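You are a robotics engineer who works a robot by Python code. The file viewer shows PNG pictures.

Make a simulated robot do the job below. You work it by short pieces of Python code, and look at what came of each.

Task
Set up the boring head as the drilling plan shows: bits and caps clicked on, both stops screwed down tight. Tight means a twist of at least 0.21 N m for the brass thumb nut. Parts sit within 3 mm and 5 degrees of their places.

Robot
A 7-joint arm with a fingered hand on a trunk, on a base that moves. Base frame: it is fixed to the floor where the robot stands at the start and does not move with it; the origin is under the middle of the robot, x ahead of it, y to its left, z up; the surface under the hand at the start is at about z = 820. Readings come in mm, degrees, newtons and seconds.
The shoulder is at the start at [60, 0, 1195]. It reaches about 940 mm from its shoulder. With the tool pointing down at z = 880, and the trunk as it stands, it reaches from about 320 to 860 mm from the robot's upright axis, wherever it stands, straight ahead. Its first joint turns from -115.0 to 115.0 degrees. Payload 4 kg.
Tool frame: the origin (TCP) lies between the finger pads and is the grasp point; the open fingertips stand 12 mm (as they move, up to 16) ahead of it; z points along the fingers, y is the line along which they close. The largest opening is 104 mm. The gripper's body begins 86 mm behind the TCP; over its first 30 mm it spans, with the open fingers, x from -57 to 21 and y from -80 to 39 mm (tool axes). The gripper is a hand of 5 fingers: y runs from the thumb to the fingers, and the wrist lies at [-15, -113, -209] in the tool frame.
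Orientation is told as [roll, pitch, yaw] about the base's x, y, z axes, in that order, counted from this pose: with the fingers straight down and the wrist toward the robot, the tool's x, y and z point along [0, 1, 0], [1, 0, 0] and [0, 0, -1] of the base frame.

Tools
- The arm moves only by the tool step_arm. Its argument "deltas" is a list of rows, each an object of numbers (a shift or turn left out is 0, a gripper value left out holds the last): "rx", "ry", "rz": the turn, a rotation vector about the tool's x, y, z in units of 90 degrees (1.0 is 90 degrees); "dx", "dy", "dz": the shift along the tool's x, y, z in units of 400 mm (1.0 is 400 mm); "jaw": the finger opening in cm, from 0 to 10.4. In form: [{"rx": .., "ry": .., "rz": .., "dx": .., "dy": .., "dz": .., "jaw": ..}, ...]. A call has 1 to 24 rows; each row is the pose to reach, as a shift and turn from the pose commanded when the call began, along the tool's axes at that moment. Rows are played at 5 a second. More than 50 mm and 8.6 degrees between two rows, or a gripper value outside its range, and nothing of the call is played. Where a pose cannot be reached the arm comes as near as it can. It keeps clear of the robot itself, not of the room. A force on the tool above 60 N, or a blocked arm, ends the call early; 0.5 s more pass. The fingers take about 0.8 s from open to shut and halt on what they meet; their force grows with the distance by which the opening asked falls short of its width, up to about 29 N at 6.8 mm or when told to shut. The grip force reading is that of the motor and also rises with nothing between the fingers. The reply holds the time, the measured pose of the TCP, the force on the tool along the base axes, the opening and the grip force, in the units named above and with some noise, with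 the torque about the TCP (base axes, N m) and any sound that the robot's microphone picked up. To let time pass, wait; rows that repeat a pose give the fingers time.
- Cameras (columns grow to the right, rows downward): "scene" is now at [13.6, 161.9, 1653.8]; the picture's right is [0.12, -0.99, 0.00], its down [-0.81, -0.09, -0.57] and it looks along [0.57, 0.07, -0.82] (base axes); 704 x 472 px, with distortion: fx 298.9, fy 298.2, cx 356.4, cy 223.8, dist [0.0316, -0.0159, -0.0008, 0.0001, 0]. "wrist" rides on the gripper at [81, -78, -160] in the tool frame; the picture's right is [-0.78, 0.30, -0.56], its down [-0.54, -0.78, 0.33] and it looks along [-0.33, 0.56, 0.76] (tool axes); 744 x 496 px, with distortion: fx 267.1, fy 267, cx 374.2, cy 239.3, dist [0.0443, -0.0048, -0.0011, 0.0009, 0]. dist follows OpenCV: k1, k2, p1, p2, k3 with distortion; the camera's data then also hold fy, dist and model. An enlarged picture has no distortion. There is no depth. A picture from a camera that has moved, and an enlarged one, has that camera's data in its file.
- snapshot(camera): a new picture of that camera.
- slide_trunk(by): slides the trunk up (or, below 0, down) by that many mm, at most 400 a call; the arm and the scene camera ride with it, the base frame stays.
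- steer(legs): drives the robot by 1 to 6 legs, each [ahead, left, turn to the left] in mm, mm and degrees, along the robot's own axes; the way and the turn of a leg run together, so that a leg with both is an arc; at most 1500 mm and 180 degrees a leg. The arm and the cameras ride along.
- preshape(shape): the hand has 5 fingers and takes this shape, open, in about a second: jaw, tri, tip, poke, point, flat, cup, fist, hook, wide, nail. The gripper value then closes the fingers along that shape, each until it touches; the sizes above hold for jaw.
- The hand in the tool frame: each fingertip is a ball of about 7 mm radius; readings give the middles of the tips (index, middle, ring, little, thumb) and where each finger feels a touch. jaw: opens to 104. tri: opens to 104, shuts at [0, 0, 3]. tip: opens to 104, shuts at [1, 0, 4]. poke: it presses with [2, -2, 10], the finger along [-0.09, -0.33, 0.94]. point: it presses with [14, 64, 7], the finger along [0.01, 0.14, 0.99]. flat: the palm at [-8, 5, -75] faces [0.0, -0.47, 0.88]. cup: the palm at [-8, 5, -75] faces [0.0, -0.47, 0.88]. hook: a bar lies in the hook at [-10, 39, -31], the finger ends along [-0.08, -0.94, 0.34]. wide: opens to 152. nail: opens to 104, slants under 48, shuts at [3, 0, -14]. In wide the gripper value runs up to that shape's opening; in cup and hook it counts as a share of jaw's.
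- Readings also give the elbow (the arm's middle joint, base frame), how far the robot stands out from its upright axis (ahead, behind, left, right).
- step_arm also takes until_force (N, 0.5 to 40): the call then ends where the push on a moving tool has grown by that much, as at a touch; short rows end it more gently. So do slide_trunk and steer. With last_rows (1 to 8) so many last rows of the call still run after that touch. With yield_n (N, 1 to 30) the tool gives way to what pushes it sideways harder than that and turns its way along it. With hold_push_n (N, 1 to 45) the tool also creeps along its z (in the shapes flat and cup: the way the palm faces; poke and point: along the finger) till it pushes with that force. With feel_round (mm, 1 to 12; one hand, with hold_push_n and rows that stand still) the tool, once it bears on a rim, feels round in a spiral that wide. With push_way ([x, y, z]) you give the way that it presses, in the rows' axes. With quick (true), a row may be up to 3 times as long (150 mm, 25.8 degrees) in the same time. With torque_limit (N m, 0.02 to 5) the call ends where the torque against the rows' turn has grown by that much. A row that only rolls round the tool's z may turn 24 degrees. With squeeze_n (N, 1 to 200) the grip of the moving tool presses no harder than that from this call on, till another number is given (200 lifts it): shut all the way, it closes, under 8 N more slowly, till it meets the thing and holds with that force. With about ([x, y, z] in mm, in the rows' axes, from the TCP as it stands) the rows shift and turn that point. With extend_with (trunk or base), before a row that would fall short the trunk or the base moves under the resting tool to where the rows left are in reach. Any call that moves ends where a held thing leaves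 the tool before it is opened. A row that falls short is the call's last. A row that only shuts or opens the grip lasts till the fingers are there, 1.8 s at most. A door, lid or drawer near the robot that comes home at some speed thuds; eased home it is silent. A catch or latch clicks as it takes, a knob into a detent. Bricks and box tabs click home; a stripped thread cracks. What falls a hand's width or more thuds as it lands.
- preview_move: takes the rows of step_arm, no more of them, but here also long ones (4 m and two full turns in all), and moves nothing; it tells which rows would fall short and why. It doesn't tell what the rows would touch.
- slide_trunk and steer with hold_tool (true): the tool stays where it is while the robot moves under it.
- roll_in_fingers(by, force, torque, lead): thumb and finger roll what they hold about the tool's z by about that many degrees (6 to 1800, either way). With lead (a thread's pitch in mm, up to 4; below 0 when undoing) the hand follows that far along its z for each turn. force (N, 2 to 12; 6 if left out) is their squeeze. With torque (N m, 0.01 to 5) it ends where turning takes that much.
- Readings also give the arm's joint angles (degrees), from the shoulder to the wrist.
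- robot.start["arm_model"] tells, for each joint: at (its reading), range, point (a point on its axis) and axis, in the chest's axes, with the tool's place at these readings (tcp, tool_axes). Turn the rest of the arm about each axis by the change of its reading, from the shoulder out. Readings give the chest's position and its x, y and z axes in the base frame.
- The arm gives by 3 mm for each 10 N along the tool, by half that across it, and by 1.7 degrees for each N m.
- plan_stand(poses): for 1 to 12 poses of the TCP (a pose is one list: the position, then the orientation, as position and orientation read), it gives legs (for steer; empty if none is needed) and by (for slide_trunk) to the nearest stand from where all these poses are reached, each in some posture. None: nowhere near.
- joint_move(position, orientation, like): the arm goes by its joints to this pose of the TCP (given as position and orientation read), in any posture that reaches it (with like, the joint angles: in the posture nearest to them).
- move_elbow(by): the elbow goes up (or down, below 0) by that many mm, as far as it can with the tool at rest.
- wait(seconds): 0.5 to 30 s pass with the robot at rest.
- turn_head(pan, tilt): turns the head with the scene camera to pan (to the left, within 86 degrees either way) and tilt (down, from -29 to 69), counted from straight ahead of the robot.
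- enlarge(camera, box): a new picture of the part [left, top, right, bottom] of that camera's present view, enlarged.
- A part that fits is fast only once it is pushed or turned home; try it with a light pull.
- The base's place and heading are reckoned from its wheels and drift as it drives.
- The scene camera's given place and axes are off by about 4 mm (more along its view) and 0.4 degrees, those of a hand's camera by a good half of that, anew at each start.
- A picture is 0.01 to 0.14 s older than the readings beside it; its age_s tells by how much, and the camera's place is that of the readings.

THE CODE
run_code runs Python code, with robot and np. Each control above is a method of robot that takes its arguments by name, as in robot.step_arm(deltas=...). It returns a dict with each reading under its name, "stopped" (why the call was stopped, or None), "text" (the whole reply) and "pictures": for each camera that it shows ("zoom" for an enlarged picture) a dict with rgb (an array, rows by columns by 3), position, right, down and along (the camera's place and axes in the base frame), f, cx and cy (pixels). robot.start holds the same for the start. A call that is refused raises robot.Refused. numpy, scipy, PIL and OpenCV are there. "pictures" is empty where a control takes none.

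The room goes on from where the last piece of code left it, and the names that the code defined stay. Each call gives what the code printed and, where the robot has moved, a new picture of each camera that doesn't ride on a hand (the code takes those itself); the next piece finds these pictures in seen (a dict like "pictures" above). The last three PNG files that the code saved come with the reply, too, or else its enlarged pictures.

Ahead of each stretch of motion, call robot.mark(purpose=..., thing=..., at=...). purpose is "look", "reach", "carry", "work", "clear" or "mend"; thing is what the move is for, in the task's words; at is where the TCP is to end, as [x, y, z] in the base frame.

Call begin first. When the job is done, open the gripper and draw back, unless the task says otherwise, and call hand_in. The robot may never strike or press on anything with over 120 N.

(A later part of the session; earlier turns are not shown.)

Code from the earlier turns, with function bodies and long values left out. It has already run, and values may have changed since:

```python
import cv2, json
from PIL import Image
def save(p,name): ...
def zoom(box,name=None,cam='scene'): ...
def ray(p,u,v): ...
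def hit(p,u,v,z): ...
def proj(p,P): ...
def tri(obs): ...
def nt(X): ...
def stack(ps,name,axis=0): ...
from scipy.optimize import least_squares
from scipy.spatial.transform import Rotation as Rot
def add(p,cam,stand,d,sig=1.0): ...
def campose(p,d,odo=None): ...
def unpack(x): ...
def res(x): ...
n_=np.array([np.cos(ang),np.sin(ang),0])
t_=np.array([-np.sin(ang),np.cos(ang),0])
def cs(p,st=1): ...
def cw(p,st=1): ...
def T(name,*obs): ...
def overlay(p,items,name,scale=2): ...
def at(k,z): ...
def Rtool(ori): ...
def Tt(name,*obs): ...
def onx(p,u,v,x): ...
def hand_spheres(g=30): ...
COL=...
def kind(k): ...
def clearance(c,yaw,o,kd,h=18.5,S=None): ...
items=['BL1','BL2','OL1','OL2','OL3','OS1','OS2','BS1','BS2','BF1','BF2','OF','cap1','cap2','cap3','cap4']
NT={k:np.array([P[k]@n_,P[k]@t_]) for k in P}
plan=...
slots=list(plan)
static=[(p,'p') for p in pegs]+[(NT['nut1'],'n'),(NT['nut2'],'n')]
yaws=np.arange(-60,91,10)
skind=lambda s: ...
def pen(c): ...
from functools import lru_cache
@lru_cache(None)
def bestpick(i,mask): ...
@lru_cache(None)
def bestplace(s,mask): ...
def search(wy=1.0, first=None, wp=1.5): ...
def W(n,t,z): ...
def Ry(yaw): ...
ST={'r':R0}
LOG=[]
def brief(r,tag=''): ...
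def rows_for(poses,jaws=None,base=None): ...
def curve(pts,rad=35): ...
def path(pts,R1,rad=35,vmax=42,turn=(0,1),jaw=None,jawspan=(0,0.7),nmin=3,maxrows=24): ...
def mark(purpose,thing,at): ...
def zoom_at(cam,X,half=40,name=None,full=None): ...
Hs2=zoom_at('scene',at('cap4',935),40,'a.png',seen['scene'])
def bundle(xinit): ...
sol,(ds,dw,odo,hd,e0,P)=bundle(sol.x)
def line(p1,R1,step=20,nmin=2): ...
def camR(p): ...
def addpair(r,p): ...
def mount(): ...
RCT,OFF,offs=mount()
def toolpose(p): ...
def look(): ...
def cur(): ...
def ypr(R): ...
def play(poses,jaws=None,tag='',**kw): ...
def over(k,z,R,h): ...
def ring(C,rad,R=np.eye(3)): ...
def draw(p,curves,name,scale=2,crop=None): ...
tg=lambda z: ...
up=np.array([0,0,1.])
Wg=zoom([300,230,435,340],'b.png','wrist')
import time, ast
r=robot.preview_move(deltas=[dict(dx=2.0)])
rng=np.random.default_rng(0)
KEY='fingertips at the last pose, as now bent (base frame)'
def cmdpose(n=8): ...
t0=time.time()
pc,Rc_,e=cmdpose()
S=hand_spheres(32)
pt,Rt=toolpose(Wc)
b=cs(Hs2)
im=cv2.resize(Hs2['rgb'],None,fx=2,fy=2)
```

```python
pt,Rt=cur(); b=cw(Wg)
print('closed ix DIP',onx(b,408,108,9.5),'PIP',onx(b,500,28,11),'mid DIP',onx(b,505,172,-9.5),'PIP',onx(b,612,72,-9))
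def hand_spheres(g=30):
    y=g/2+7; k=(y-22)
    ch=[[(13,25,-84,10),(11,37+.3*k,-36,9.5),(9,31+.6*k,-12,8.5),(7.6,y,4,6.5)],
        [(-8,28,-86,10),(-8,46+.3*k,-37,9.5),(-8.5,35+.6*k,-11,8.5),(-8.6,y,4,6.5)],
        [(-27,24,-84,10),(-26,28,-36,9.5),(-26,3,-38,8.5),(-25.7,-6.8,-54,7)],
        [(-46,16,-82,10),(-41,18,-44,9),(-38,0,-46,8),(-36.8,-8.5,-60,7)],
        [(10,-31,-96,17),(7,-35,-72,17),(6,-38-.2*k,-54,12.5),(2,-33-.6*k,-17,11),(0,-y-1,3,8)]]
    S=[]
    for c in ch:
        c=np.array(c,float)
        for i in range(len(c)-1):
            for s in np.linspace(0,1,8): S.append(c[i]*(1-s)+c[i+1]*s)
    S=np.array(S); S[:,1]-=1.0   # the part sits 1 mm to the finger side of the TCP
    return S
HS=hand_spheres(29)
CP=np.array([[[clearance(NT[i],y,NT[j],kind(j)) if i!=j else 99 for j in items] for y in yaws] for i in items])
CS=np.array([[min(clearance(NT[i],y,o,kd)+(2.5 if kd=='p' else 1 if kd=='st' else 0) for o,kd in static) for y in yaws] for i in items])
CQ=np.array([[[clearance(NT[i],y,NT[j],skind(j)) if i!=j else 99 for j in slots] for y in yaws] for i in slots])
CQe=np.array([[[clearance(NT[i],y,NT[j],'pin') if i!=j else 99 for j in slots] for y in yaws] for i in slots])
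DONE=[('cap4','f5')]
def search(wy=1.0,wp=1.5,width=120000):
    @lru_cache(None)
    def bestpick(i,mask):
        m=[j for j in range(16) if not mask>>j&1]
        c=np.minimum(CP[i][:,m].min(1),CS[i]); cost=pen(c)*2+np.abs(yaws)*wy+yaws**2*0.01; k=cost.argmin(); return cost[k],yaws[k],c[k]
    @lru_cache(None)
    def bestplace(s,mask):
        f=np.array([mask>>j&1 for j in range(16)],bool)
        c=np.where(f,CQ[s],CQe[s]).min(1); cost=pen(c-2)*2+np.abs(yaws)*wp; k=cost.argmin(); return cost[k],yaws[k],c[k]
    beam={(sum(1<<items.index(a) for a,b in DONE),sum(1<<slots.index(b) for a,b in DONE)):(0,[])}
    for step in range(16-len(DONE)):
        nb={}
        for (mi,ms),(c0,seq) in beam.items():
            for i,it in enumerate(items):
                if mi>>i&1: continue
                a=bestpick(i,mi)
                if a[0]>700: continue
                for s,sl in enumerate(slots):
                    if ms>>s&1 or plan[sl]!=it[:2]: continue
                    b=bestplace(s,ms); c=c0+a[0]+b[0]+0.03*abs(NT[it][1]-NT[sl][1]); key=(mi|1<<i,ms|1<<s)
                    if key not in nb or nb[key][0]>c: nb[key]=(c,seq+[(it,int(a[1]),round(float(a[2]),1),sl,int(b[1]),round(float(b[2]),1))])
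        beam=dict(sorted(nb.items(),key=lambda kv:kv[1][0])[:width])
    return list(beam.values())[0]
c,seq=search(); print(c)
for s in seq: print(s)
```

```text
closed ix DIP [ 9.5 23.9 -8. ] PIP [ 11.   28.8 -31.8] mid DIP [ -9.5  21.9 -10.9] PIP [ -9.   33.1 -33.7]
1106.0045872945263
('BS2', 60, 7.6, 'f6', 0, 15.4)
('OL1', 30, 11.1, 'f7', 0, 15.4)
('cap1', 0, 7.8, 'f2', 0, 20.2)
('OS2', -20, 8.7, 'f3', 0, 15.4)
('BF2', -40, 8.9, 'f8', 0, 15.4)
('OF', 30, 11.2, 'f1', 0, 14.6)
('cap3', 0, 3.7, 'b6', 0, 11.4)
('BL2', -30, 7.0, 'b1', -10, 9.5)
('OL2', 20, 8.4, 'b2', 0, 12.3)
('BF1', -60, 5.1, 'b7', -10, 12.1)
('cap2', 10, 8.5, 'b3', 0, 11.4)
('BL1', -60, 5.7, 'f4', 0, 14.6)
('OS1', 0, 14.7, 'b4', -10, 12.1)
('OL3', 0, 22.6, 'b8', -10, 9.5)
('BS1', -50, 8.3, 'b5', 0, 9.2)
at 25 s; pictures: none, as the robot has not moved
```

```python
ZT=835.7; ZC=895.3   # tray top, collar top
HCORR=-0.9*n_-0.6*t_
def slotxy(k): return at(k,0)+HCORR
CMD={'pose':cmdpose(16)[:2]}
def cur(): return CMD['pose']
def play(poses,jaws=None,tag='',quiet=False,**kw):
    rows=rows_for(poses,jaws); r=robot.step_arm(deltas=rows,**kw); ST['r']=r
    if r['stopped'] or any(k in kw for k in ('hold_push_n','yield_n','torque_limit')): CMD['pose']=cmdpose()[:2]
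    else: CMD['pose']=poses[-1]
    LOG.append((tag,{k:v for k,v in r.items() if k!='pictures'},cur()))
    F=np.array(r.get('mean force',r['force']),float); p=np.array(r['position'])
    ex=[l for l in r['text'].split('\n') if l.startswith(('heard','stopped','felt','fell','row','the '))]
    print('%-7s t=%.1f'%(tag,r['time']),nt(p),'-cmd',nt(p-cur()[0]),'rpy',ypr(Rtool(r['orientation'])).round(1),'F',nt(F),'gap',r['finger_gap'],'grip',r['grip_force'],ex if ex else '', r['stopped'] if (r['stopped'] and not ex) else '')
    return r
HEIGHT={'L':82.6,'S':55.3,'F':68,'c':24,'n':15}
COL['p']=[(4,9)]; COL['stud']=[(4,37)]; COL['pin']=[(12,0),(4.5,12)]
def obstacles(done,skip=()):
    ob=[]; took={a for a,b in done}; fill={b for a,b in done}
    for k in items:
        if k not in took and k not in skip: ob.append((k,P[k][:2],ZT,kind(k)))
    for s in slots:
        if s not in skip: ob.append((s,slotxy(s)[:2],ZC,skind(s) if s in fill else 'pin'))
    for o,kd in static: ob.append((kd,W(o[0],o[1],0)[:2],ZT,kd))
    for k in ('studL','studR'): ob.append((k,P[k][:2],861,'stud'))
    return ob
def heldspheres(kd,zb=18.0):
    S=[(0,2,zb-9.5,9.5),(0,2,zb-16,9.5)]+[(7*np.cos(a),2+7*np.sin(a),zb-2.5,2.5) for a in np.arange(8)*np.pi/4]
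    for h in np.arange(28,HEIGHT[kd],5): S.append((0,2,zb-h,8 if kd=='F' else 4))
    return np.array(S)
def sweep(p0R0,poses,S,ob,tau=0.18):
    ps=[p0R0]+list(poses)+[poses[-1]]*3; Rb=ps[0][1]
    X=np.array([np.concatenate([p,Rot.from_matrix(Rb.T@R).as_rotvec()]) for p,R in ps])
    tt=np.arange(0,(len(ps)-1)*0.2,0.04); Xi=np.stack([np.interp(tt,np.arange(len(ps))*0.2,X[:,j]) for j in range(6)],1)
    Y=Xi.copy()
    for i in range(1,len(Y)): Y[i]=Y[i-1]+(Xi[i]-Y[i-1])*(1-np.exp(-0.04/tau))
    Y=np.concatenate([Xi,Y]); Rs=Rb@Rot.from_rotvec(Y[:,3:]).as_matrix()
    C=(Y[:,None,:3]+np.einsum('tij,sj->tsi',Rs,S[:,:3])).reshape(-1,3); rad=np.tile(S[:,3],len(Y)); best=(1e9,None)
    for nm,o,zb,kd in ob:
        d=np.hypot(C[:,0]-o[0],C[:,1]-o[1])
        for rr,hh in COL[kd]:
            dr=d-rr; dz=C[:,2]-zb-hh; dd=(np.where((dr>0)&(dz>0),np.hypot(dr,dz),np.maximum(dr,dz))-rad).min()
            if dd<best[0]: best=(round(float(dd),1),nm)
    return best
def arch(start,p1,R1,za,zb,rad=32,vmax=44,v0=20,v1=15,acc=11,turn=None):
    """straight up to za, over, straight down from zb; corners are rounded above these heights"""
    p0,Ra=start; A=np.array([p0[0],p0[1],za+rad*0.8]); B=np.array([p1[0],p1[1],zb+rad*0.8])
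    C,L=curve([p0,A,B,p1],[rad,rad]); Lt=L[-1]; rv=Rot.from_matrix(Ra.T@R1).as_rotvec(); ang=np.degrees(np.linalg.norm(rv))
    s0=max(za-p0[2],0); s1=Lt-max(zb-p1[2],0)
    s=np.linspace(0,Lt,600); x=np.clip((s-s0)/(s1-s0-8),0,1); f=0.5*x+0.5*(3*x*x-2*x**3)
    v=np.full_like(s,float(vmax)); v[s<s0]=v0*1.4; v[s>s1]=v1*1.6; v[s<10]=v0*0.6; v[s>Lt-14]=v1*0.7
    v=np.minimum(v,8.0/np.maximum(np.gradient(f,s)*ang,1e-6)); v[0]=5; v[-1]=4; dsx=s[1]
    for i in range(1,len(s)): v[i]=min(v[i],np.sqrt(v[i-1]**2+2*acc*dsx))
    for i in range(len(s)-2,-1,-1): v[i]=min(v[i],np.sqrt(v[i+1]**2+2*acc*dsx))
    tt=np.concatenate([[0],np.cumsum(dsx*2/(v[1:]+v[:-1]))]); N=min(24,int(np.ceil(tt[-1])))
    sk=np.interp(np.arange(1,N+1)/N*tt[-1],tt,s)
    return [(np.array([np.interp(q,L,C[:,j]) for j in range(3)]),Ra@Rot.from_rotvec(rv*np.interp(q,s,f)).as_matrix()) for q in sk]
def best_arch(start,p1,R1,S,ob,zamin,zbmin,want=9,**kw):
    ends=min(sweep(start,[start],S,ob)[0],sweep((p1,R1),[(p1,R1)],S,ob)[0]); res=[]
    for za in np.arange(zamin,1015,10):
        for zb in np.arange(zbmin,1015,10):
            res.append((za+zb,za,zb))
    top=None
    for _,za,zb in sorted(res):
        ps=arch(start,p1,R1,za,zb,**kw); c=sweep(start,ps,S,ob)
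        if top is None or c[0]>top[1][0]: top=(ps,c,za,zb)
        if c[0]>=min(want,ends-0.6): 
            # higher parts of the way must be well clear
            mid=[q for q in ps if np.hypot(*(q[0]-p1)[:2])>6 and np.hypot(*(q[0]-start[0])[:2])>6]
            if len(mid)<2 or sweep(mid[0],mid[1:],S,ob)[0]>=want+2: return ps,c,za,zb
    return top
HOLD=np.array([0.4,2.0,0]); HG=18.3
def graspose(it,yaw):
    R=Ry(yaw); d=R@HOLD; return at(it,ZT+HG)-np.array([d[0],d[1],0]),R
def slotpose(sl,yaw,z,h=None):
    R=Ry(yaw); d=R@(np.array([0.3,2.4,0]) if h is None else h); return slotxy(sl)+np.array([-d[0],-d[1],z]),R
SO=hand_spheres(27); SO[:,1]+=1; SC=hand_spheres(14); SC[:,1]+=1
ZHOVER=ZC+12+HG+6
def plan_reach(start,it,yaw,done):
    last=done[-1][1]; g,R=graspose(it,yaw)
    return best_arch(start,g,R,SO,obstacles(done,skip=(it,last)),ZC+HEIGHT[skind(last)]+12,ZT+HEIGHT[kind(it)]+14)
def plan_carry(start,it,sl,yaw,done):
    e,R=slotpose(sl,yaw,ZHOVER); S=np.concatenate([SC,heldspheres(kind(it))])
    ob=[o for o in obstacles(done,skip=(it,sl)) if not(o[3]=='p' and np.hypot(*(o[1]-P[it][:2]))<20)]
    return best_arch(start,e,R,S,ob,ZT+HG+30,ZHOVER+8)
done=list(DONE); start=cur()
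for it,y,_,sl,y2,_ in seq:
    a=plan_reach(start,it,y,done); b=plan_carry(a[0][-1],it,sl,y2,done)
    stp=lambda st,ps:max(np.linalg.norm(q[0]-p[0]) for p,q in zip([st]+ps[:-1],ps))
    print(it,sl,'reach',len(a[0]),a[1:],round(stp(start,a[0])),'carry',len(b[0]),b[1:],round(stp(a[0][-1],b[0])))
    done.append((it,sl)); start=slotpose(sl,y2,915)
```

```text
BS2 f6 reach 15 ((7.8, 'st'), np.float64(931.3), np.float64(905.0)) 38 carry 13 ((8.6, 'st'), np.float64(884.0), np.float64(939.5999999999999)) 37
OL1 f7 reach 15 ((11.4, 'cap1'), np.float64(962.5999999999999), np.float64(932.3000000000001)) 42 carry 13 ((10.5, 'f6'), np.float64(884.0), np.float64(969.5999999999999)) 44
cap1 f2 reach 15 ((3.5, 'p'), np.float64(989.9), np.float64(873.7)) 44 carry 11 ((19.5, 'f3'), np.float64(884.0), np.float64(939.5999999999999)) 42
OS2 f3 reach 12 ((4.6, 'p'), np.float64(931.3), np.float64(905.0)) 43 carry 12 ((9.0, 'BF2'), np.float64(904.0), np.float64(939.5999999999999)) 41
BF2 f8 reach 14 ((8.4, 'cap3'), np.float64(962.5999999999999), np.float64(917.7)) 39 carry 13 ((6.8, 'cap3'), np.float64(884.0), np.float64(979.5999999999999)) 41
OF f1 reach 14 ((10.7, 'f7'), np.float64(995.3), np.float64(917.7)) 41 carry 11 ((10.3, 'cap3'), np.float64(884.0), np.float64(939.5999999999999)) 40
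cap3 b6 reach 14 ((4.2, 'OL2'), np.float64(975.3), np.float64(913.7)) 41 carry 13 ((5.1, 'OL2'), np.float64(884.0), np.float64(989.5999999999999)) 44
BL2 b1 reach 15 ((6.8, 'cap2'), np.float64(951.3), np.float64(932.3000000000001)) 42 carry 15 ((5.6, 'cap2'), np.float64(904.0), np.float64(989.5999999999999)) 42
OL2 b2 reach 15 ((8.4, 'f1'), np.float64(989.9), np.float64(932.3000000000001)) 43 carry 13 ((7.8, 'cap2'), np.float64(884.0), np.float64(999.5999999999999)) 44
BF1 b7 reach 16 ((5.3, 'BS1'), np.float64(989.9), np.float64(917.7)) 32 carry 14 ((6.4, 'OS1'), np.float64(884.0), np.float64(989.5999999999999)) 41
cap2 b3 reach 14 ((9.2, 'BL1'), np.float64(985.3), np.float64(883.7)) 43 carry 13 ((9.2, 'BL1'), np.float64(884.0), np.float64(989.5999999999999)) 44
BL1 f4 reach 16 ((5.1, 'OS1'), np.float64(951.3), np.float64(942.3000000000001)) 38 carry 13 ((3.1, 'OS1'), np.float64(894.0), np.float64(939.5999999999999)) 32
OS1 b4 reach 13 ((12.8, 'f5'), np.float64(989.9), np.float64(905.0)) 43 carry 15 ((12.6, 'f4'), np.float64(914.0), np.float64(1009.5999999999999)) 43
OL3 b8 reach 17 ((9.3, 'f4'), np.float64(972.5999999999999), np.float64(942.3000000000001)) 43 carry 15 ((12.6, 'f8'), np.float64(884.0), np.float64(1009.5999999999999)) 43
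BS1 b5 reach 17 ((7.7, 'n'), np.float64(989.9), np.float64(935.0)) 43 carry 17 ((9.2, 'n'), np.float64(934.0), np.float64(1009.5999999999999)) 39
at 25 s; pictures: scene
```

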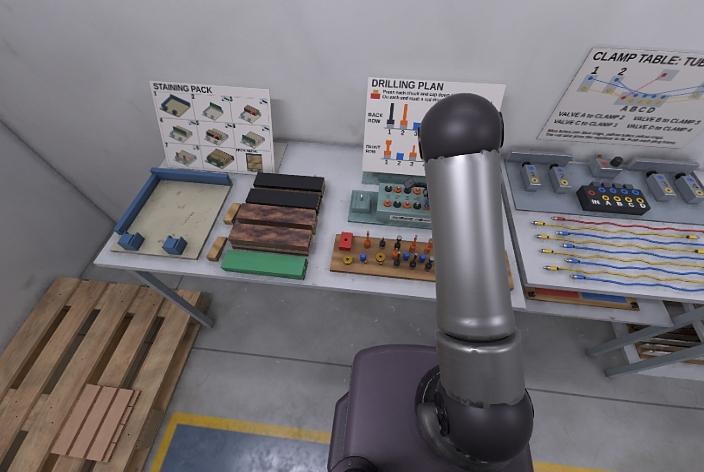

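```python
NAME={'BL':'long black bit','OL':'long orange bit','OS':'short orange bit','BS':'short black bit','BF':'black wide-head bit','OF':'orange wide-head bit','ca':'blue cap'}
def sname(sl): return ('front' if sl[0]=='f' else 'back')+' spindle '+sl[1]
def plan_reach(start,it,yaw,done):
    last=done[-1][1]; g,R=graspose(it,yaw)
    return best_arch(start,g,R,SO,obstacles(done,skip=(it,last)),ZC+HEIGHT[skind(last)]+17,ZT+HEIGHT[kind(it)]+19,want=12)
def plan_carry(start,it,sl,yaw,done):
    e,R=slotpose(sl,yaw,ZHOVER); S=np.concatenate([SC,heldspheres(kind(it))])
    ob=[o for o in obstacles(done,skip=(it,sl)) if not(o[3]=='p' and np.hypot(*(o[1]-P[it][:2]))<20)]
    return best_arch(start,e,R,S,ob,ZT+HG+45,ZHOVER+10,want=12)
def release():
    it,sl=DONE[-1]; mark('clear',NAME[it[:2]],cur()[0]); return play([cur()],[2.7],'open')
def reach(it,yaw):
    a=plan_reach(cur(),it,yaw,DONE); print('reach',it,len(a[0]),a[1],a[2:])
    mark('reach',NAME[it[:2]],a[0][-1][0]); return play(a[0],None,'reach')
def tippic(name=None): return zoom([300,225,435,335],name,'wrist')
def pickview(it,name):
    p=tippic(); pt,Rt=cur(); pt=np.array(ST['r']['position'])
    q=campose(p,dw); q['position']=None
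    return p
def nominal_cam(p,pose):
    """the wrist camera placed by a tool pose instead of by the noisy reading"""
    q=dict(p); R=pose[1]@RCT; q['position']=pose[0]+pose[1]@OFF; q['right'],q['down'],q['along']=R.T
    return campose(q,dw)
def show_pick(it,name):
    p=tippic(); q=nominal_cam(p,cur()); kd=kind(it)
    cv=[(ring(at(it,ZT),9.5),(0,255,0)),(ring(at(it,ZT+HEIGHT[kd]),{'L':4,'S':2.5,'F':8,'c':7}[kd]),(0,255,255))]
    draw(q,cv,name,1); return p
release(); r=reach('BS2',60); print(r['fingertips']); show_pick('BS2','a.png');
```

```text
open    t=26.8 [639.3 369.8 916.8] -cmd [ 0.2 -0.8 -1.7] rpy [-0.  -0.1 -0.1] F [-0.7  0.2 -0.8] gap 30.1 grip 0.0  
reach BS2 15 (7.8, 'st') (np.float64(936.3), np.float64(910.0))
reach   t=31.0 [448.3 165.6 855.5] -cmd [-0.3 -0.7  1.5] rpy [ 0.2  0.1 60. ] F [-0.3  0.3 -0.2] gap 30.5 grip 0.1  
[[9.2, 21.1, 3.7], [-8.6, 21.0, 3.8], [-25.1, -6.7, -56.0], [-35.4, -9.1, -61.5], [0.0, -21.4, 1.9]]
at 31 s; pictures: scene, a.png
```

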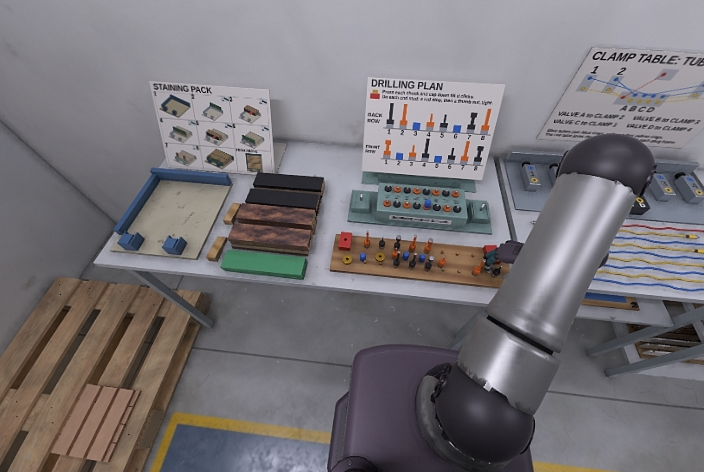

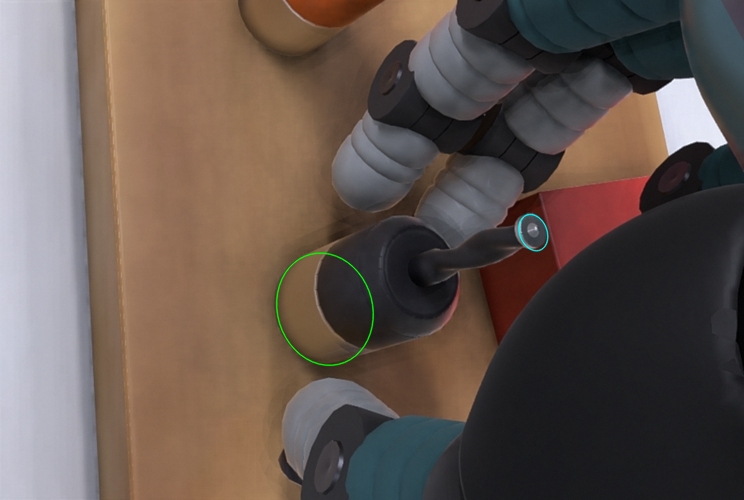

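```python
def grip(it,sq=20):
    r=play([cur()],[0.0],'grip',squeeze_n=sq); print('   tips',[r['fingertips'][i] for i in (0,1,4)],[l for l in r['text'].split('\n') if l.startswith('touch')]); return r
def carry(it,sl,yaw):
    b=plan_carry(cur(),it,sl,yaw,DONE); print('carry',it,sl,len(b[0]),b[1],[round(float(z)) for z in b[2:]])
    mark('carry',NAME[it[:2]]+' to '+sname(sl),slotpose(sl,yaw,ZC+HG)[0]); r=play(b[0],None,'carry'); print('   tips',[r['fingertips'][i] for i in (0,1,4)]); return r
def show_hover(it,sl,name,scale=1):
    p=zoom([295,205,455,335],None,'wrist'); q=nominal_cam(p,cur()); pt,Rt=cur(); kd=kind(it); cv=[]
    for k in slots: 
        if abs(NT[k][1]-NT[sl][1])<70: cv+=[(ring(slotxy(k)+[0,0,ZC],12),(0,255,0))]
    for z,rr in [(HG,9.5),(HG-HEIGHT[kd],{'L':4,'S':2.5,'F':8,'c':7}[kd])]: cv.append((ring(pt+Rt@np.array([0.3,2.4,z]),rr,Rt),(255,255,0)))
    draw(q,cv,name,scale); return p
r=grip('BS2')
if 10<r['finger_gap']<20 and r['grip_force']>10:
    carry('BS2','f6',0); show_hover('BS2','f6','a.png',2)
```

```text
grip    t=32.4 [449.9 167.6 854.3] -cmd [1.4 1.3 0.3] rpy [ 0.2  0.1 60. ] F [0.1 0.2 0. ] gap 14.7 grip 12.9  
   tips [[9.0, 11.5, 4.1], [-8.9, 9.9, 2.7], [-0.4, -14.9, 1.9]] ['touch: [[7.5, 8.2, 4.0], [-5.4, 7.2, 4.0], -, -, [0.4, -10.5, 2.0]]']
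carry BS2 f6 14 (8.6, 'st') [899, 942]
carry   t=36.4 [638.3 338.7 933. ] -cmd [ 0.2 -0.1  1.4] rpy [-0.   0.3  0.1] F [ 0.3 -0.6  1.1] gap 10.7 grip 20.6  
   tips [[10.4, 11.2, 4.0], [-8.1, 9.4, 3.1], [0.7, -15.0, 2.1]]
at 36 s; pictures: scene, a.png
```

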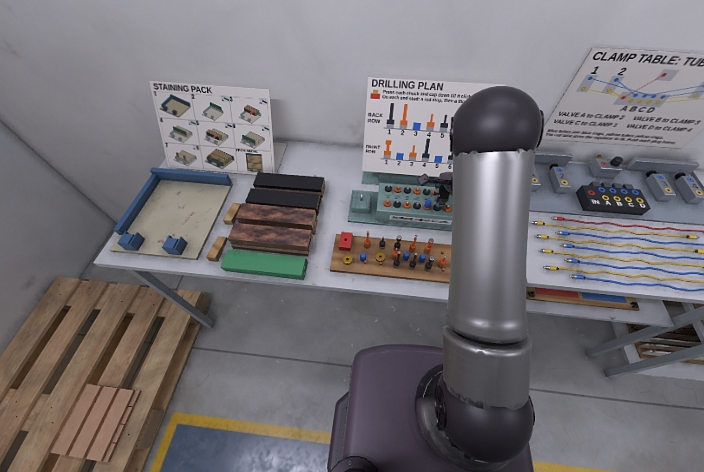

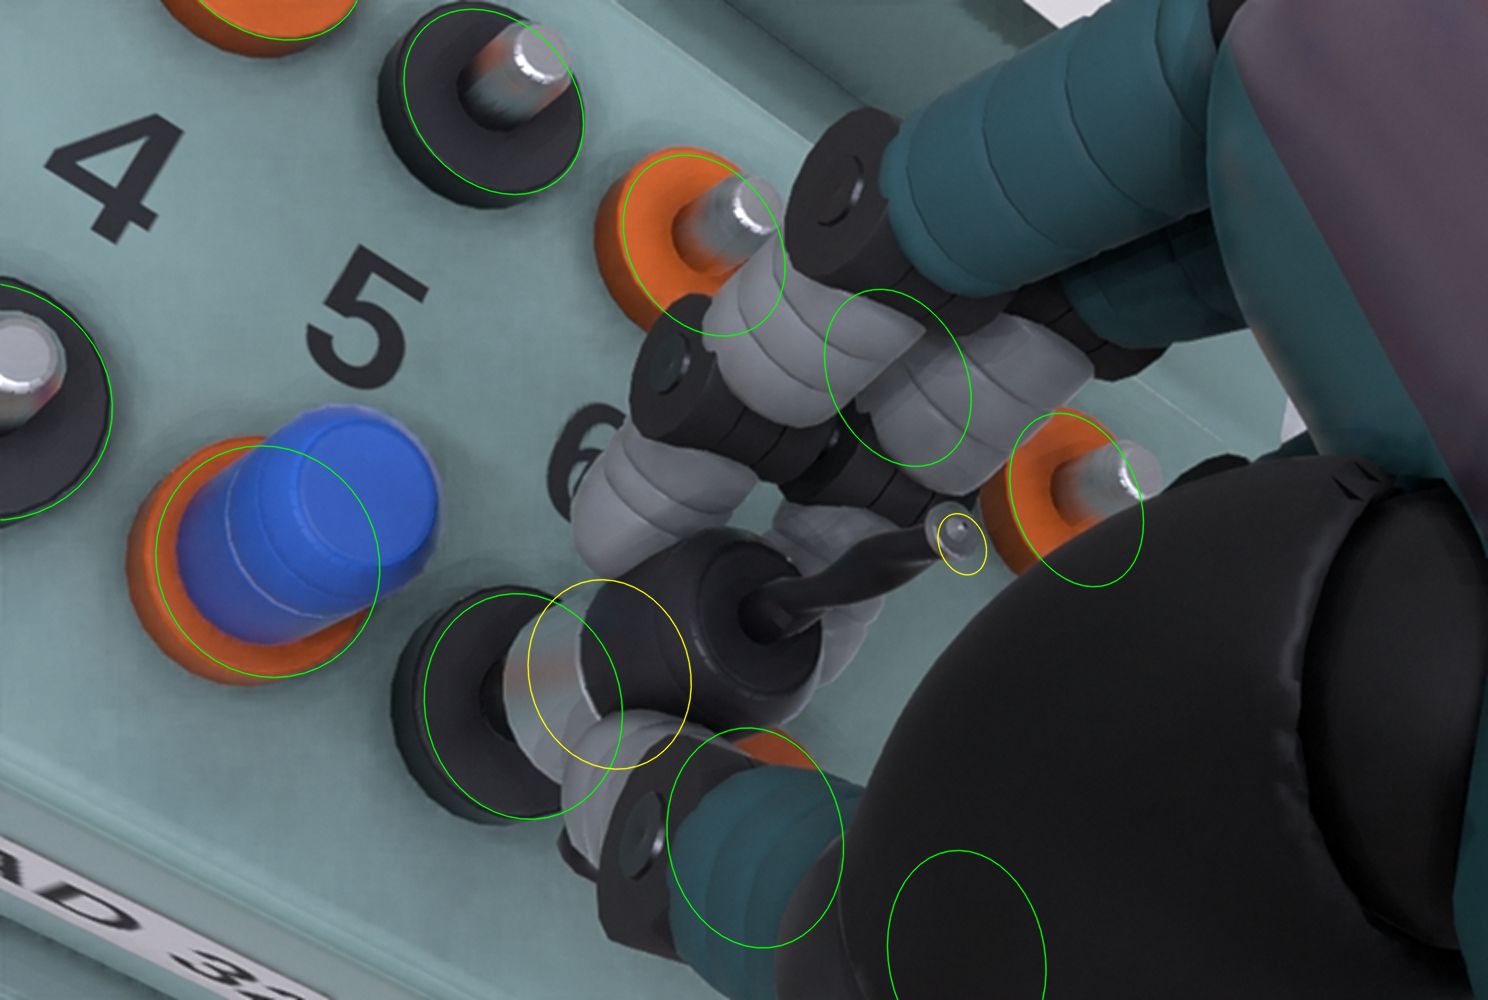

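```python
from scipy.ndimage import map_coordinates, gaussian_filter
from scipy.optimize import minimize
def prep(p): 
    lab=cv2.cvtColor(p['rgb'],cv2.COLOR_RGB2LAB).astype(float); return np.stack([gaussian_filter(lab[...,i],0.8) for i in range(3)],-1)
def samp(I,uv): return np.stack([map_coordinates(I[...,i],[uv[:,1],uv[:,0]],order=1,mode='nearest') for i in range(3)],1)
def edge(I,uv,w=1.5):
    tg_=np.gradient(uv,axis=0); nr=np.stack([tg_[:,1],-tg_[:,0]],1); nr/=np.linalg.norm(nr,axis=1,keepdims=True)+1e-9
    e=np.linalg.norm(samp(I,uv+w*nr)-samp(I,uv-w*nr),axis=1)
    ok=(uv[:,0]>3)&(uv[:,0]<I.shape[1]-4)&(uv[:,1]>3)&(uv[:,1]<I.shape[0]-4)
    return (e/(e+25))*ok
def arc(C,rad,R,cam,a0,a1,n=30):
    d=cam-C; b=np.arctan2(d@R[:,1],d@R[:,0]); a=b+np.radians(np.linspace(a0,a1,n))
    return C+rad*(np.outer(np.cos(a),R[:,0])+np.outer(np.sin(a),R[:,1]))
def collar_curves(q,ks,d):
    cv=[]
    for k in ks:
        C=slotxy(k)+d; cv+=[arc(C+[0,0,ZC],12,np.eye(3),q['position'],100,260),arc(C+[0,0,ZC-6],12,np.eye(3),q['position'],-80,80)]
    return cv
def fit_collars(p,q,sl,dz):
    I=prep(p); ks=[k for k in slots if -40<NT[k][1]-NT[sl][1]<70]
    f=lambda x:-sum(edge(I,proj(q,c)).sum() for c in collar_curves(q,ks,x[0]*n_+x[1]*t_+[0,0,dz]))
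    G=[(f((a,b)),a,b) for a in np.arange(-3,3.1,0.4) for b in np.arange(-3,3.1,0.4)]; x=minimize(f,min(G)[1:],method='Nelder-Mead',options=dict(xatol=0.03,fatol=0.01)).x
    d=x[0]*n_+x[1]*t_+[0,0,dz]; return d,collar_curves(q,ks,d)
TOPR={'L':4,'S':2.5,'F':8,'c':7.3}; BAND={'L':10.5,'S':10.5,'F':10.5,'c':13.3}
def part_frame(x,pose):
    # x: centre at the fingertips' level (tool x,y), tilts (top toward +x, +y, in degrees), shift along z
    pt,Rt=pose; ax=np.array([np.tan(np.radians(x[2])),np.tan(np.radians(x[3])),-1]); ax/=np.linalg.norm(ax)
    bot=np.array([x[0],x[1],3.3])-ax*(HG-3.3+x[4]); ax=Rt@ax; e1=np.cross(Rt[:,1],ax); e1/=np.linalg.norm(e1)
    return pt+Rt@bot,np.stack([e1,np.cross(ax,e1),ax],1)
def part_curves(x,pose,kd,cam,band=None):
    B,R=part_frame(x,pose); band=BAND[kd] if band is None else band
    return [arc(B+R[:,2]*0.3,9.5,R,cam,-60,40),arc(B+R[:,2]*band,9.5,R,cam,-60,30),arc(B+R[:,2]*HEIGHT[kd],TOPR[kd],R,cam,0,350,40)]
def tipcentre(r):
    f=np.array(r['fingertips']); a,b,c=f[0,:2],f[1,:2],f[4,:2]
    s=least_squares(lambda x:[np.linalg.norm(a-x[:2])-x[2],np.linalg.norm(b-x[:2])-x[2],np.linalg.norm(c-x[:2])-x[2]-0.5],[0,1,14]); return s.x[:2]
def fit_part(p,q,pose,kd,c0,band=None):
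    I=prep(p)
    def f(x): return -sum(edge(I,proj(q,c)).sum() for c in part_curves(x,pose,kd,q['position'],band))+0.5*np.sum((x[:2]-c0)**2)/0.8**2+0.5*x[4]**2/0.7**2+0.5*np.sum(x[2:4]**2)/5**2
    G=sorted([(f(np.array([c0[0]+u,c0[1]+v,a,b,0])),c0[0]+u,c0[1]+v,a,b) for u in(-.6,0,.6) for v in (-.6,0,.6) for a in np.arange(-6,6.1,0.75) for b in np.arange(-6,9.1,0.75)])
    best=min((minimize(f,list(g[1:])+[0],method='Nelder-Mead',options=dict(xatol=0.03,fatol=0.01,initial_simplex=np.array(list(g[1:])+[0])+np.vstack([np.zeros(5),np.eye(5)*0.4]))) for g in G[:8]),key=lambda s:s.fun)
    return best.x,best.fun
def measure(it,sl,name='a.png',scale=1):
    kd=kind(it); box=[295,205,455,335] if kd in 'Sc' else [295,185,485,335]
    p=zoom(box,None,'wrist'); pose=cur(); q=nominal_cam(p,pose); r=ST['r']
    dz=-np.clip(r['position'][2]-pose[0][2],-1.5,1.5)*0.7
    d,cv=fit_collars(p,q,sl,dz); c0=tipcentre(r); x,fv=fit_part(p,q,pose,kd,c0)
    B,R=part_frame(x,pose)
    print('   collars off',nt(d),'tips centre',c0,'part',x,'score %.1f'%fv,'bottom-pin',nt(B-slotxy(sl)-d))
    im=draw(q,[(c,(0,255,0)) for c in cv]+[(c,(255,255,0)) for c in part_curves(x,pose,kd,q['position'])],name,scale)
    return dict(p=p,q=q,d=d,x=x,im=im)
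t0=time.time(); M=measure('BS2','f6',scale=2); print(time.time()-t0)
for band in (9.5,10,10.5,11,11.5,12): print(band,fit_part(M['p'],M['q'],cur(),'S',tipcentre(ST['r']),band))
```

```text
collars off [ 1.1  0.6 -1. ] tips centre [ 2.19 -0.38] part [ 2.06 -0.25 -0.64  4.68 -0.19] score -42.7 bottom-pin [ -4.9   1.3 914.5]
6.182741641998291
9.5 (array([ 2.03, -0.26, -0.6 ,  4.69, -0.18]), np.float64(-42.74771586515381))
10 (array([ 2.02, -0.24, -0.59,  4.67, -0.18]), np.float64(-42.76025496937416))
10.5 (array([ 2.06, -0.25, -0.64,  4.68, -0.19]), np.float64(-42.66476802411301))
11 (array([ 2.  , -0.23, -0.6 ,  4.68, -0.15]), np.float64(-42.447011470077044))
11.5 (array([ 2.05, -0.26, -0.61,  4.66, -0.21]), np.float64(-42.70542339500814))
12 (array([ 1.57,  0.02, -4.96,  9.57, -0.76]), np.float64(-54.130807560433496))
at 36 s; pictures: a.png
```

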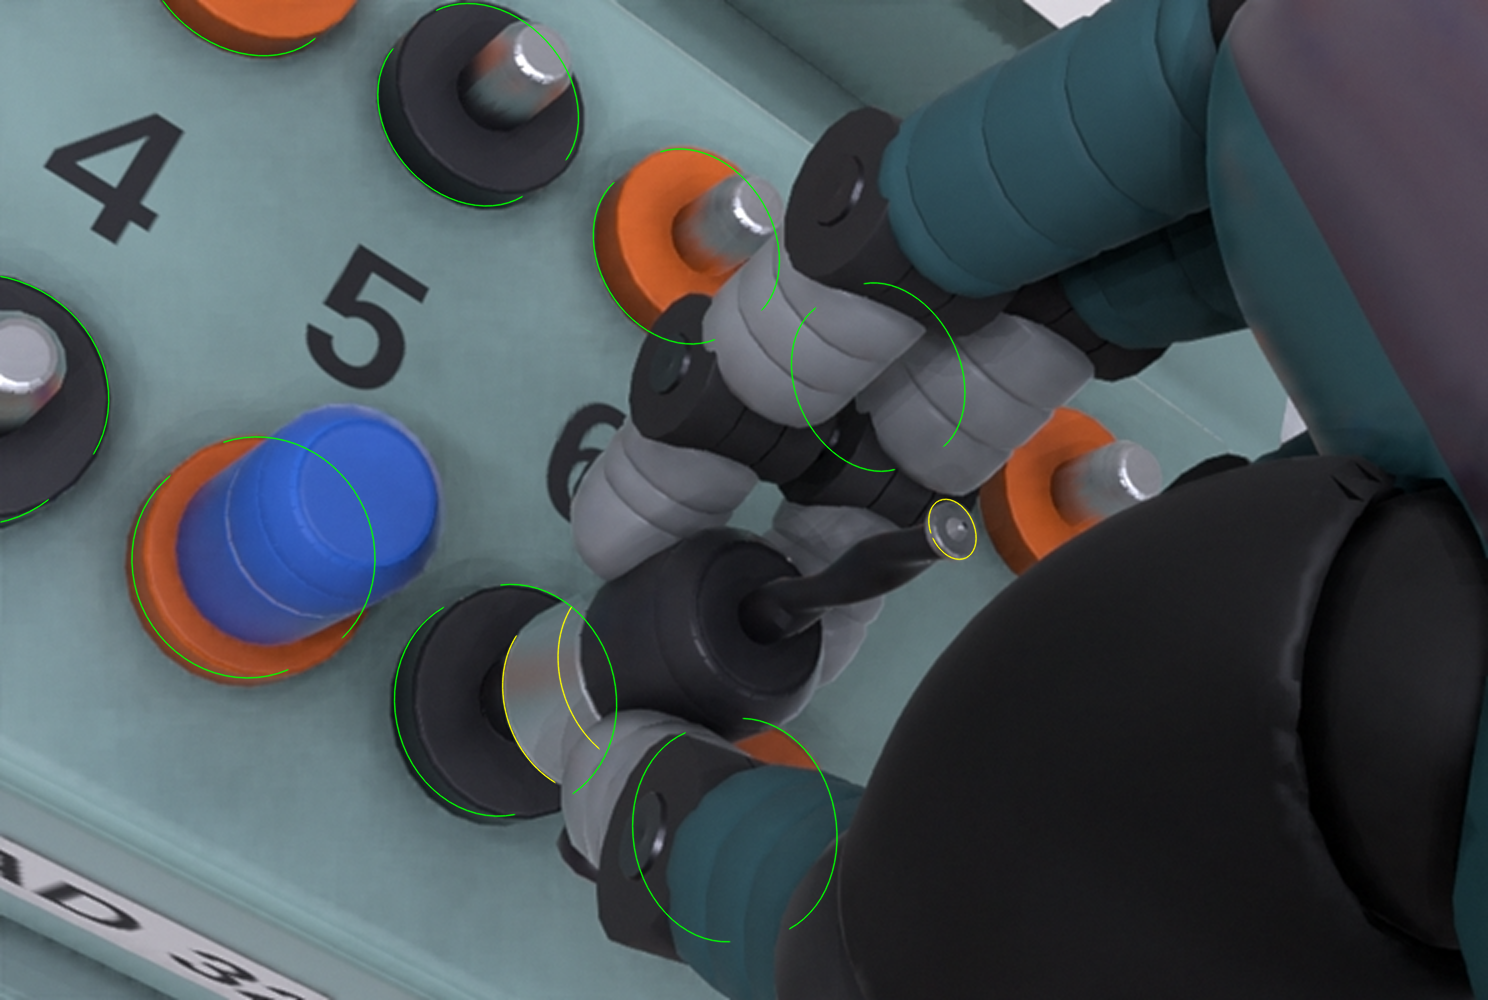

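```python
RC=12.45
def collar_curves(q,ks,d):
    cv=[]
    for k in ks:
        C=slotxy(k)+d; cv+=[arc(C+[0,0,ZC-0.4],RC,np.eye(3),q['position'],100,260),arc(C+[0,0,ZC-6],RC,np.eye(3),q['position'],-80,80)]
    return cv
for band in (13,13.5,14,14.5,15): print(band,fit_part(M['p'],M['q'],cur(),'S',tipcentre(ST['r']),band))
BAND.update(L=14,S=14,F=14,c=14)
M=measure('BS2','f6',scale=2)
```

```text
13 (array([ 1.54,  0.13, -1.87,  6.22,  0.03]), np.float64(-52.63445718785157))
13.5 (array([ 1.74, -0.01, -1.04,  5.49, -0.02]), np.float64(-56.0026744053858))
14 (array([ 1.87, -0.15, -0.59,  4.72, -0.04]), np.float64(-59.2783153383967))
14.5 (array([ 2.06, -0.25, -0.66,  4.7 , -0.16]), np.float64(-59.71198765650477))
15 (array([ 2.13, -0.29, -0.24,  3.93,  0.02]), np.float64(-58.01488356010283))
   collars off [ 0.9  0.5 -1. ] tips centre [ 2.19 -0.38] part [ 1.82 -0.08 -0.63  4.76  0.07] score -58.7 bottom-pin [ -4.6   1.2 914.3]
at 36 s; pictures: a.png
```

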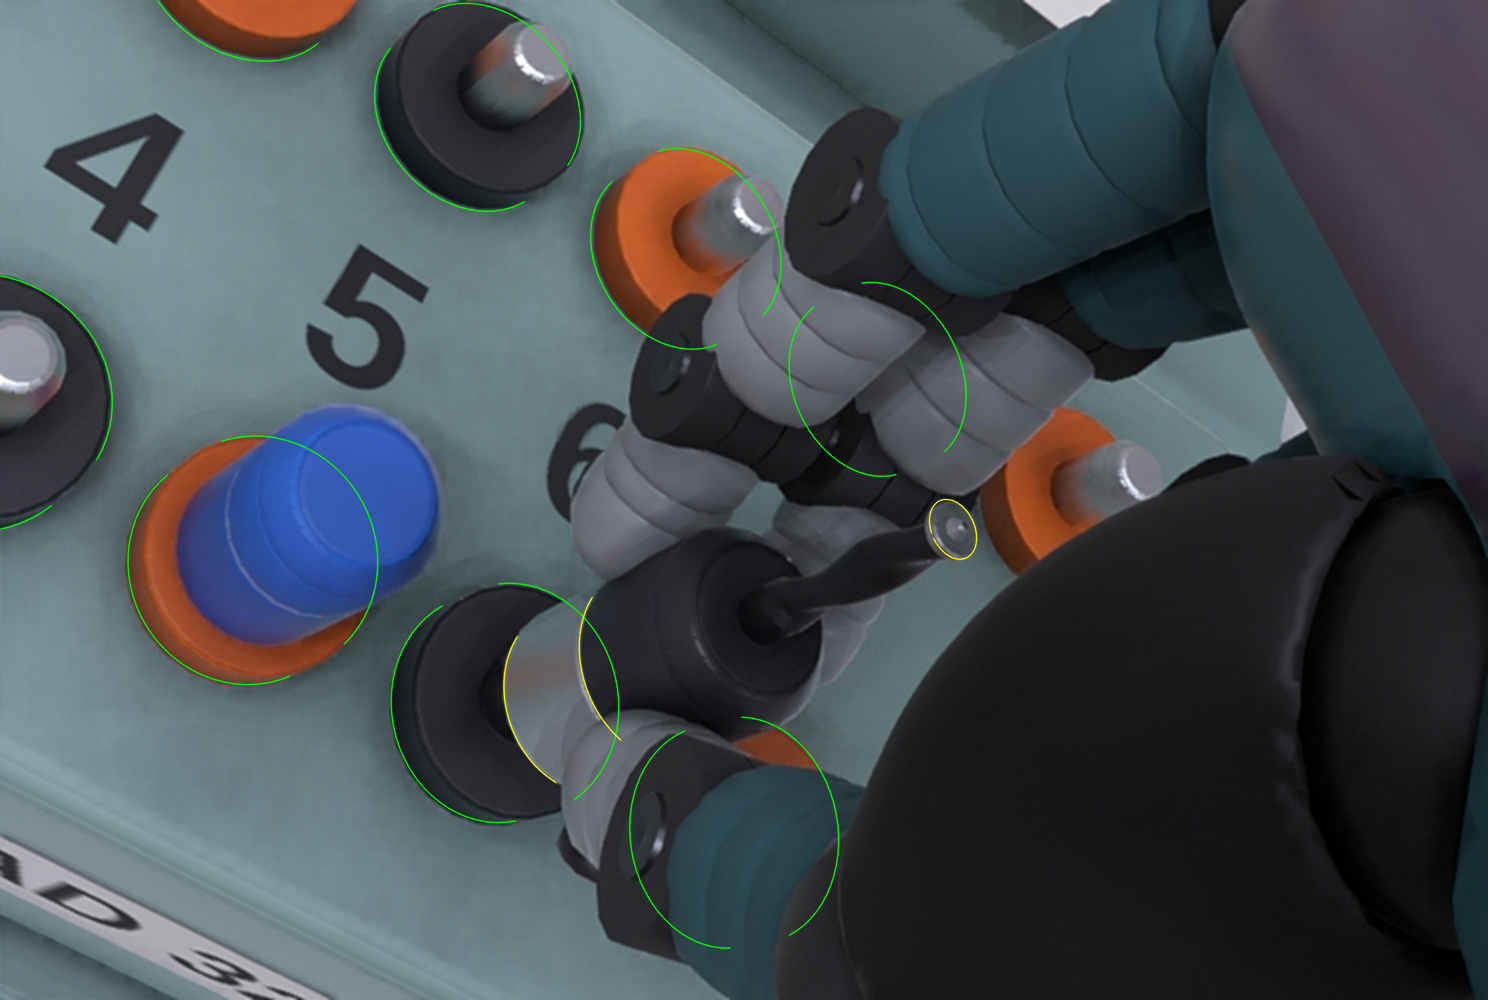

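```python
BAND.update(L=14.25,S=14.25,F=14.25)
CTX={}
def align(axis):
    v=np.cross(axis,[0,0,1.]); s=np.linalg.norm(v); return Rot.from_rotvec(v/(s+1e-12)*np.arcsin(s))
def lower(it,sl,M,gain=1.0):
    pt,Rt=cur(); B,R=part_frame(M['x'],(pt,Rt)); Q=align(R[:,2]).as_rotvec()*gain; b=Rt.T@(B-pt)
    pin=slotxy(sl)+M['d']*[1,1,0]; zb=B[2]
    def pose(f,z):
        Rn=Rot.from_rotvec(Q*f).as_matrix()@Rt; Bn=B*(1-f)+pin*f; Bn[2]=z; return Bn-Rn@b,Rn
    poses=[pose(0.55,zb-0.7),pose(1,zb-1.8),pose(1,ZC+15)]+[pose(1,ZC+h) for h in (13,10.5,7.5,4.5,1.5,-1.5,-4.5)]
    CTX.update(b=b,sl=sl,it=it)
    mark('carry',NAME[it[:2]]+' onto '+sname(sl),pose(1,ZC)[0])
    r=play(poses,None,'lower',until_force=5); h=mouth(); print('   mouth above collar %.1f'%h); return h
def mouth(): return (np.array(ST['r']['position'])+cur()[1]@CTX['b'])[2]-ZC
def press(F=20,n=6):
    it=CTX['it']; mark('work','press the '+NAME[it[:2]]+' till it clicks',cur()[0]-4*up)
    way=[float(v) for v in cur()[1].T@(-up)]
    r=play([cur()]*n,None,'press',hold_push_n=F,push_way=way); print('   mouth %.1f'%mouth(),'end force',nt(np.array(r['force']))); return r
h=lower('BS2','f6',M)
if 1<h<8: r=press()
tippic('a.png');
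```

```text
lower   t=38.4 [639.3 337.4 922.8] -cmd [-1.8 -0.4 -1.3] rpy [-0.9 -4.4  0.2] F [-1.1  1.6 -3.6] gap 10.8 grip 20.1 ["stopped in row 8: the force on the tool changed by as much as was asked; the commanded pose now lies on the row's line, as far along as the tool got"] 
   mouth above collar 9.1
at 38 s; pictures: scene, a.png
```

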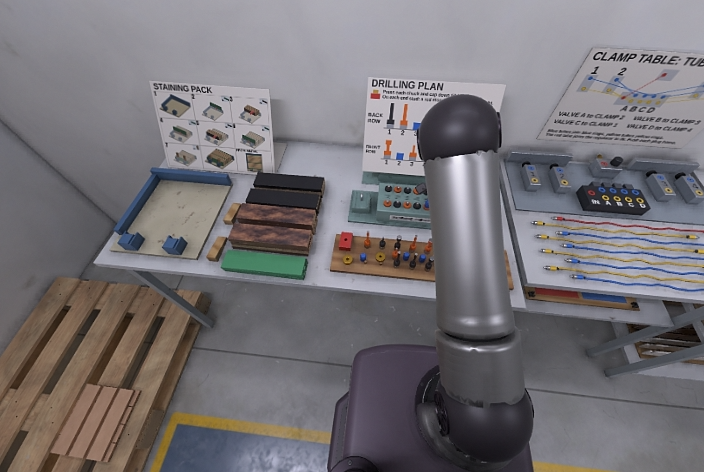

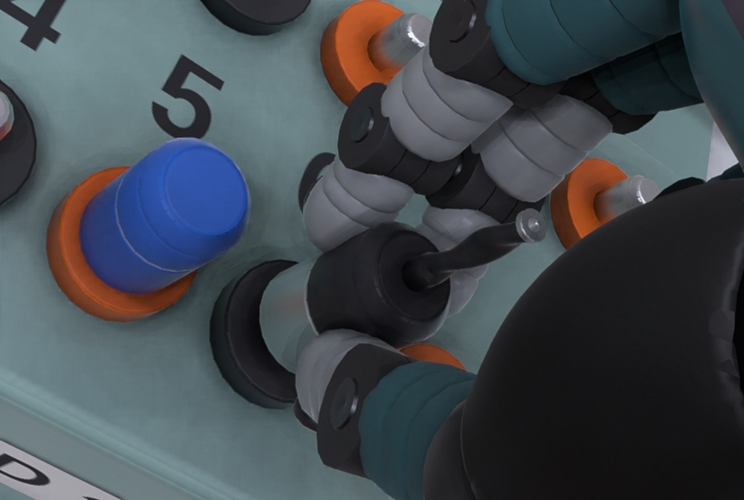

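```python
M2=measure('BS2','f6',scale=2); B,R=part_frame(M2['x'],cur()); print('axis',nt(R[:,2]*57.3)); print(ST['r']['text'])
```

```text
collars off [ 3.3 -0.6  0.9] tips centre [ 2.25 -0.4 ] part [ 2.24 -0.52 -2.1   5.21  0.07] score -60.0 bottom-pin [ -3.    1.8 904.8]
axis [ 0.5 -1.4 57.3]
time: 38.4
position: [721.4, 46.4, 922.8]
orientation: [-0.9, -4.4, -23.9]
force: [-0.4, 1.9, -3.6]
torque: [0.03, -0.01, 0.0]
finger_gap: 10.8
grip_force: 20.1
shape: tri
fingertips: [[10.4, 11.2, 4.0], [-8.0, 9.4, 2.9], [-24.5, -3.8, -66.0], [-37.3, -4.8, -70.3], [0.7, -15.0, 2.1]]
touch: [[8.1, 7.5, 3.4], [-5.9, 6.2, 4.6], -, -, [2.3, -9.1, 1.2]]
joint angles: [-14.0, 52.8, -25.9, 99.8, 127.9, 21.0, -118.5]
elbow: [486.0, 261.7, 1407.9]
joints allow a turn about the tool's z of: [350.0, -160.0]
trunk travel left (down, up): [-775.0, 215.0]
robot x, y, heading: [156.9, 336.6, -24.5]
stands out: [683.0, 276.0, 276.0, 276.0]
chest position: [159.6, 336.9, 1194.7]
chest axes: [[0.9108, -0.4128, -0.0021], [0.4128, 0.9108, -0.0009], [0.0023, -0.0001, 1.0]]
head pan, tilt: [6.6, 55.0]
stopped in row 8: the force on the tool changed by as much as was asked; the commanded pose now lies on the row's line, as far along as the tool got
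at 38 s; pictures: a.png
```

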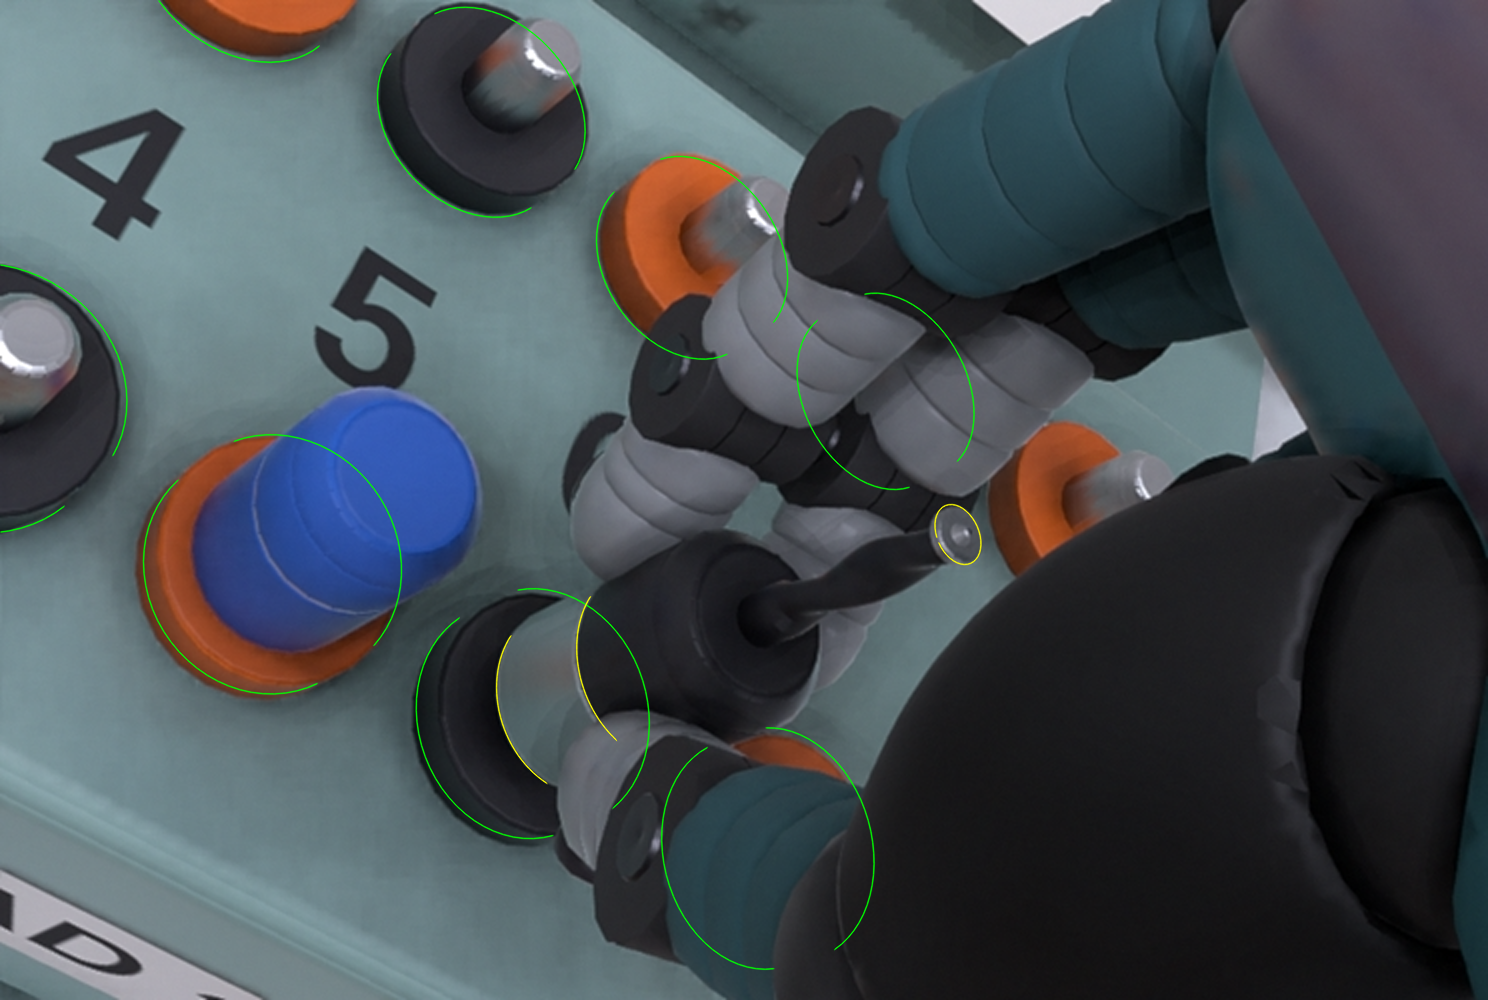

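```python
def fit_collars3(p,q,sl,dz0=0,sz=3.0):
    I=prep(p); ks=[k for k in slots if -40<NT[k][1]-NT[sl][1]<70]
    f=lambda x:-sum(edge(I,proj(q,c)).sum() for c in collar_curves(q,ks,x[0]*n_+x[1]*t_+[0,0,x[2]]))+0.5*((x[2]-dz0)/sz)**2
    v=slotxy(sl)+[0,0,ZC]-q['position']; v=np.array([v@n_,v@t_,v[2]])/abs(v[2])
    G=sorted([(f((a,b,dz0)),a,b) for a in np.arange(-4.8,4.9,0.6) for b in np.arange(-4.8,4.9,0.6)]); x0=np.array([G[0][1],G[0][2],dz0])
    s=min((minimize(f,x0+v*k,method='Nelder-Mead',options=dict(xatol=0.03,fatol=0.01,initial_simplex=x0+v*k+np.vstack([np.zeros(3),[0.4,0,0],[0,0.4,0],v]))) for k in (-4,-2,0,2,4)),key=lambda s:s.fun)
    d=s.x[0]*n_+s.x[1]*t_+[0,0,s.x[2]]; return d,collar_curves(q,ks,d),s.fun
for m in (M,M2):
    d,cv,fv=fit_collars3(m['p'],m['q'],'f6'); tp=toolpose(m['p']); print(nt(d),fv,'cam-pose',nt(tp[0]),ypr(tp[1]))
print(nt(cur()[0]),ypr(cur()[1])); pc=cmdpose(); print(nt(pc[0]),ypr(pc[1]))
draw(M2['q'],[(c,(0,255,0)) for c in cv],'a.png',1);
```

```text
[0.1 0.8 0.7] -147.55669536927275 cam-pose [639.1 338.8 931.3] [0.05 0.25 0.07]
[1.6 0.2 3.2] -145.10949098995115 cam-pose [639.5 337.8 921.2] [-0.83 -4.28  0.28]
[641.2 337.8 924.1] [-0.67 -4.75  0.03]
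[641.1 337.7 924.2] [-0.64 -4.76 -0.  ]
at 38 s; pictures: scene, a.png
```

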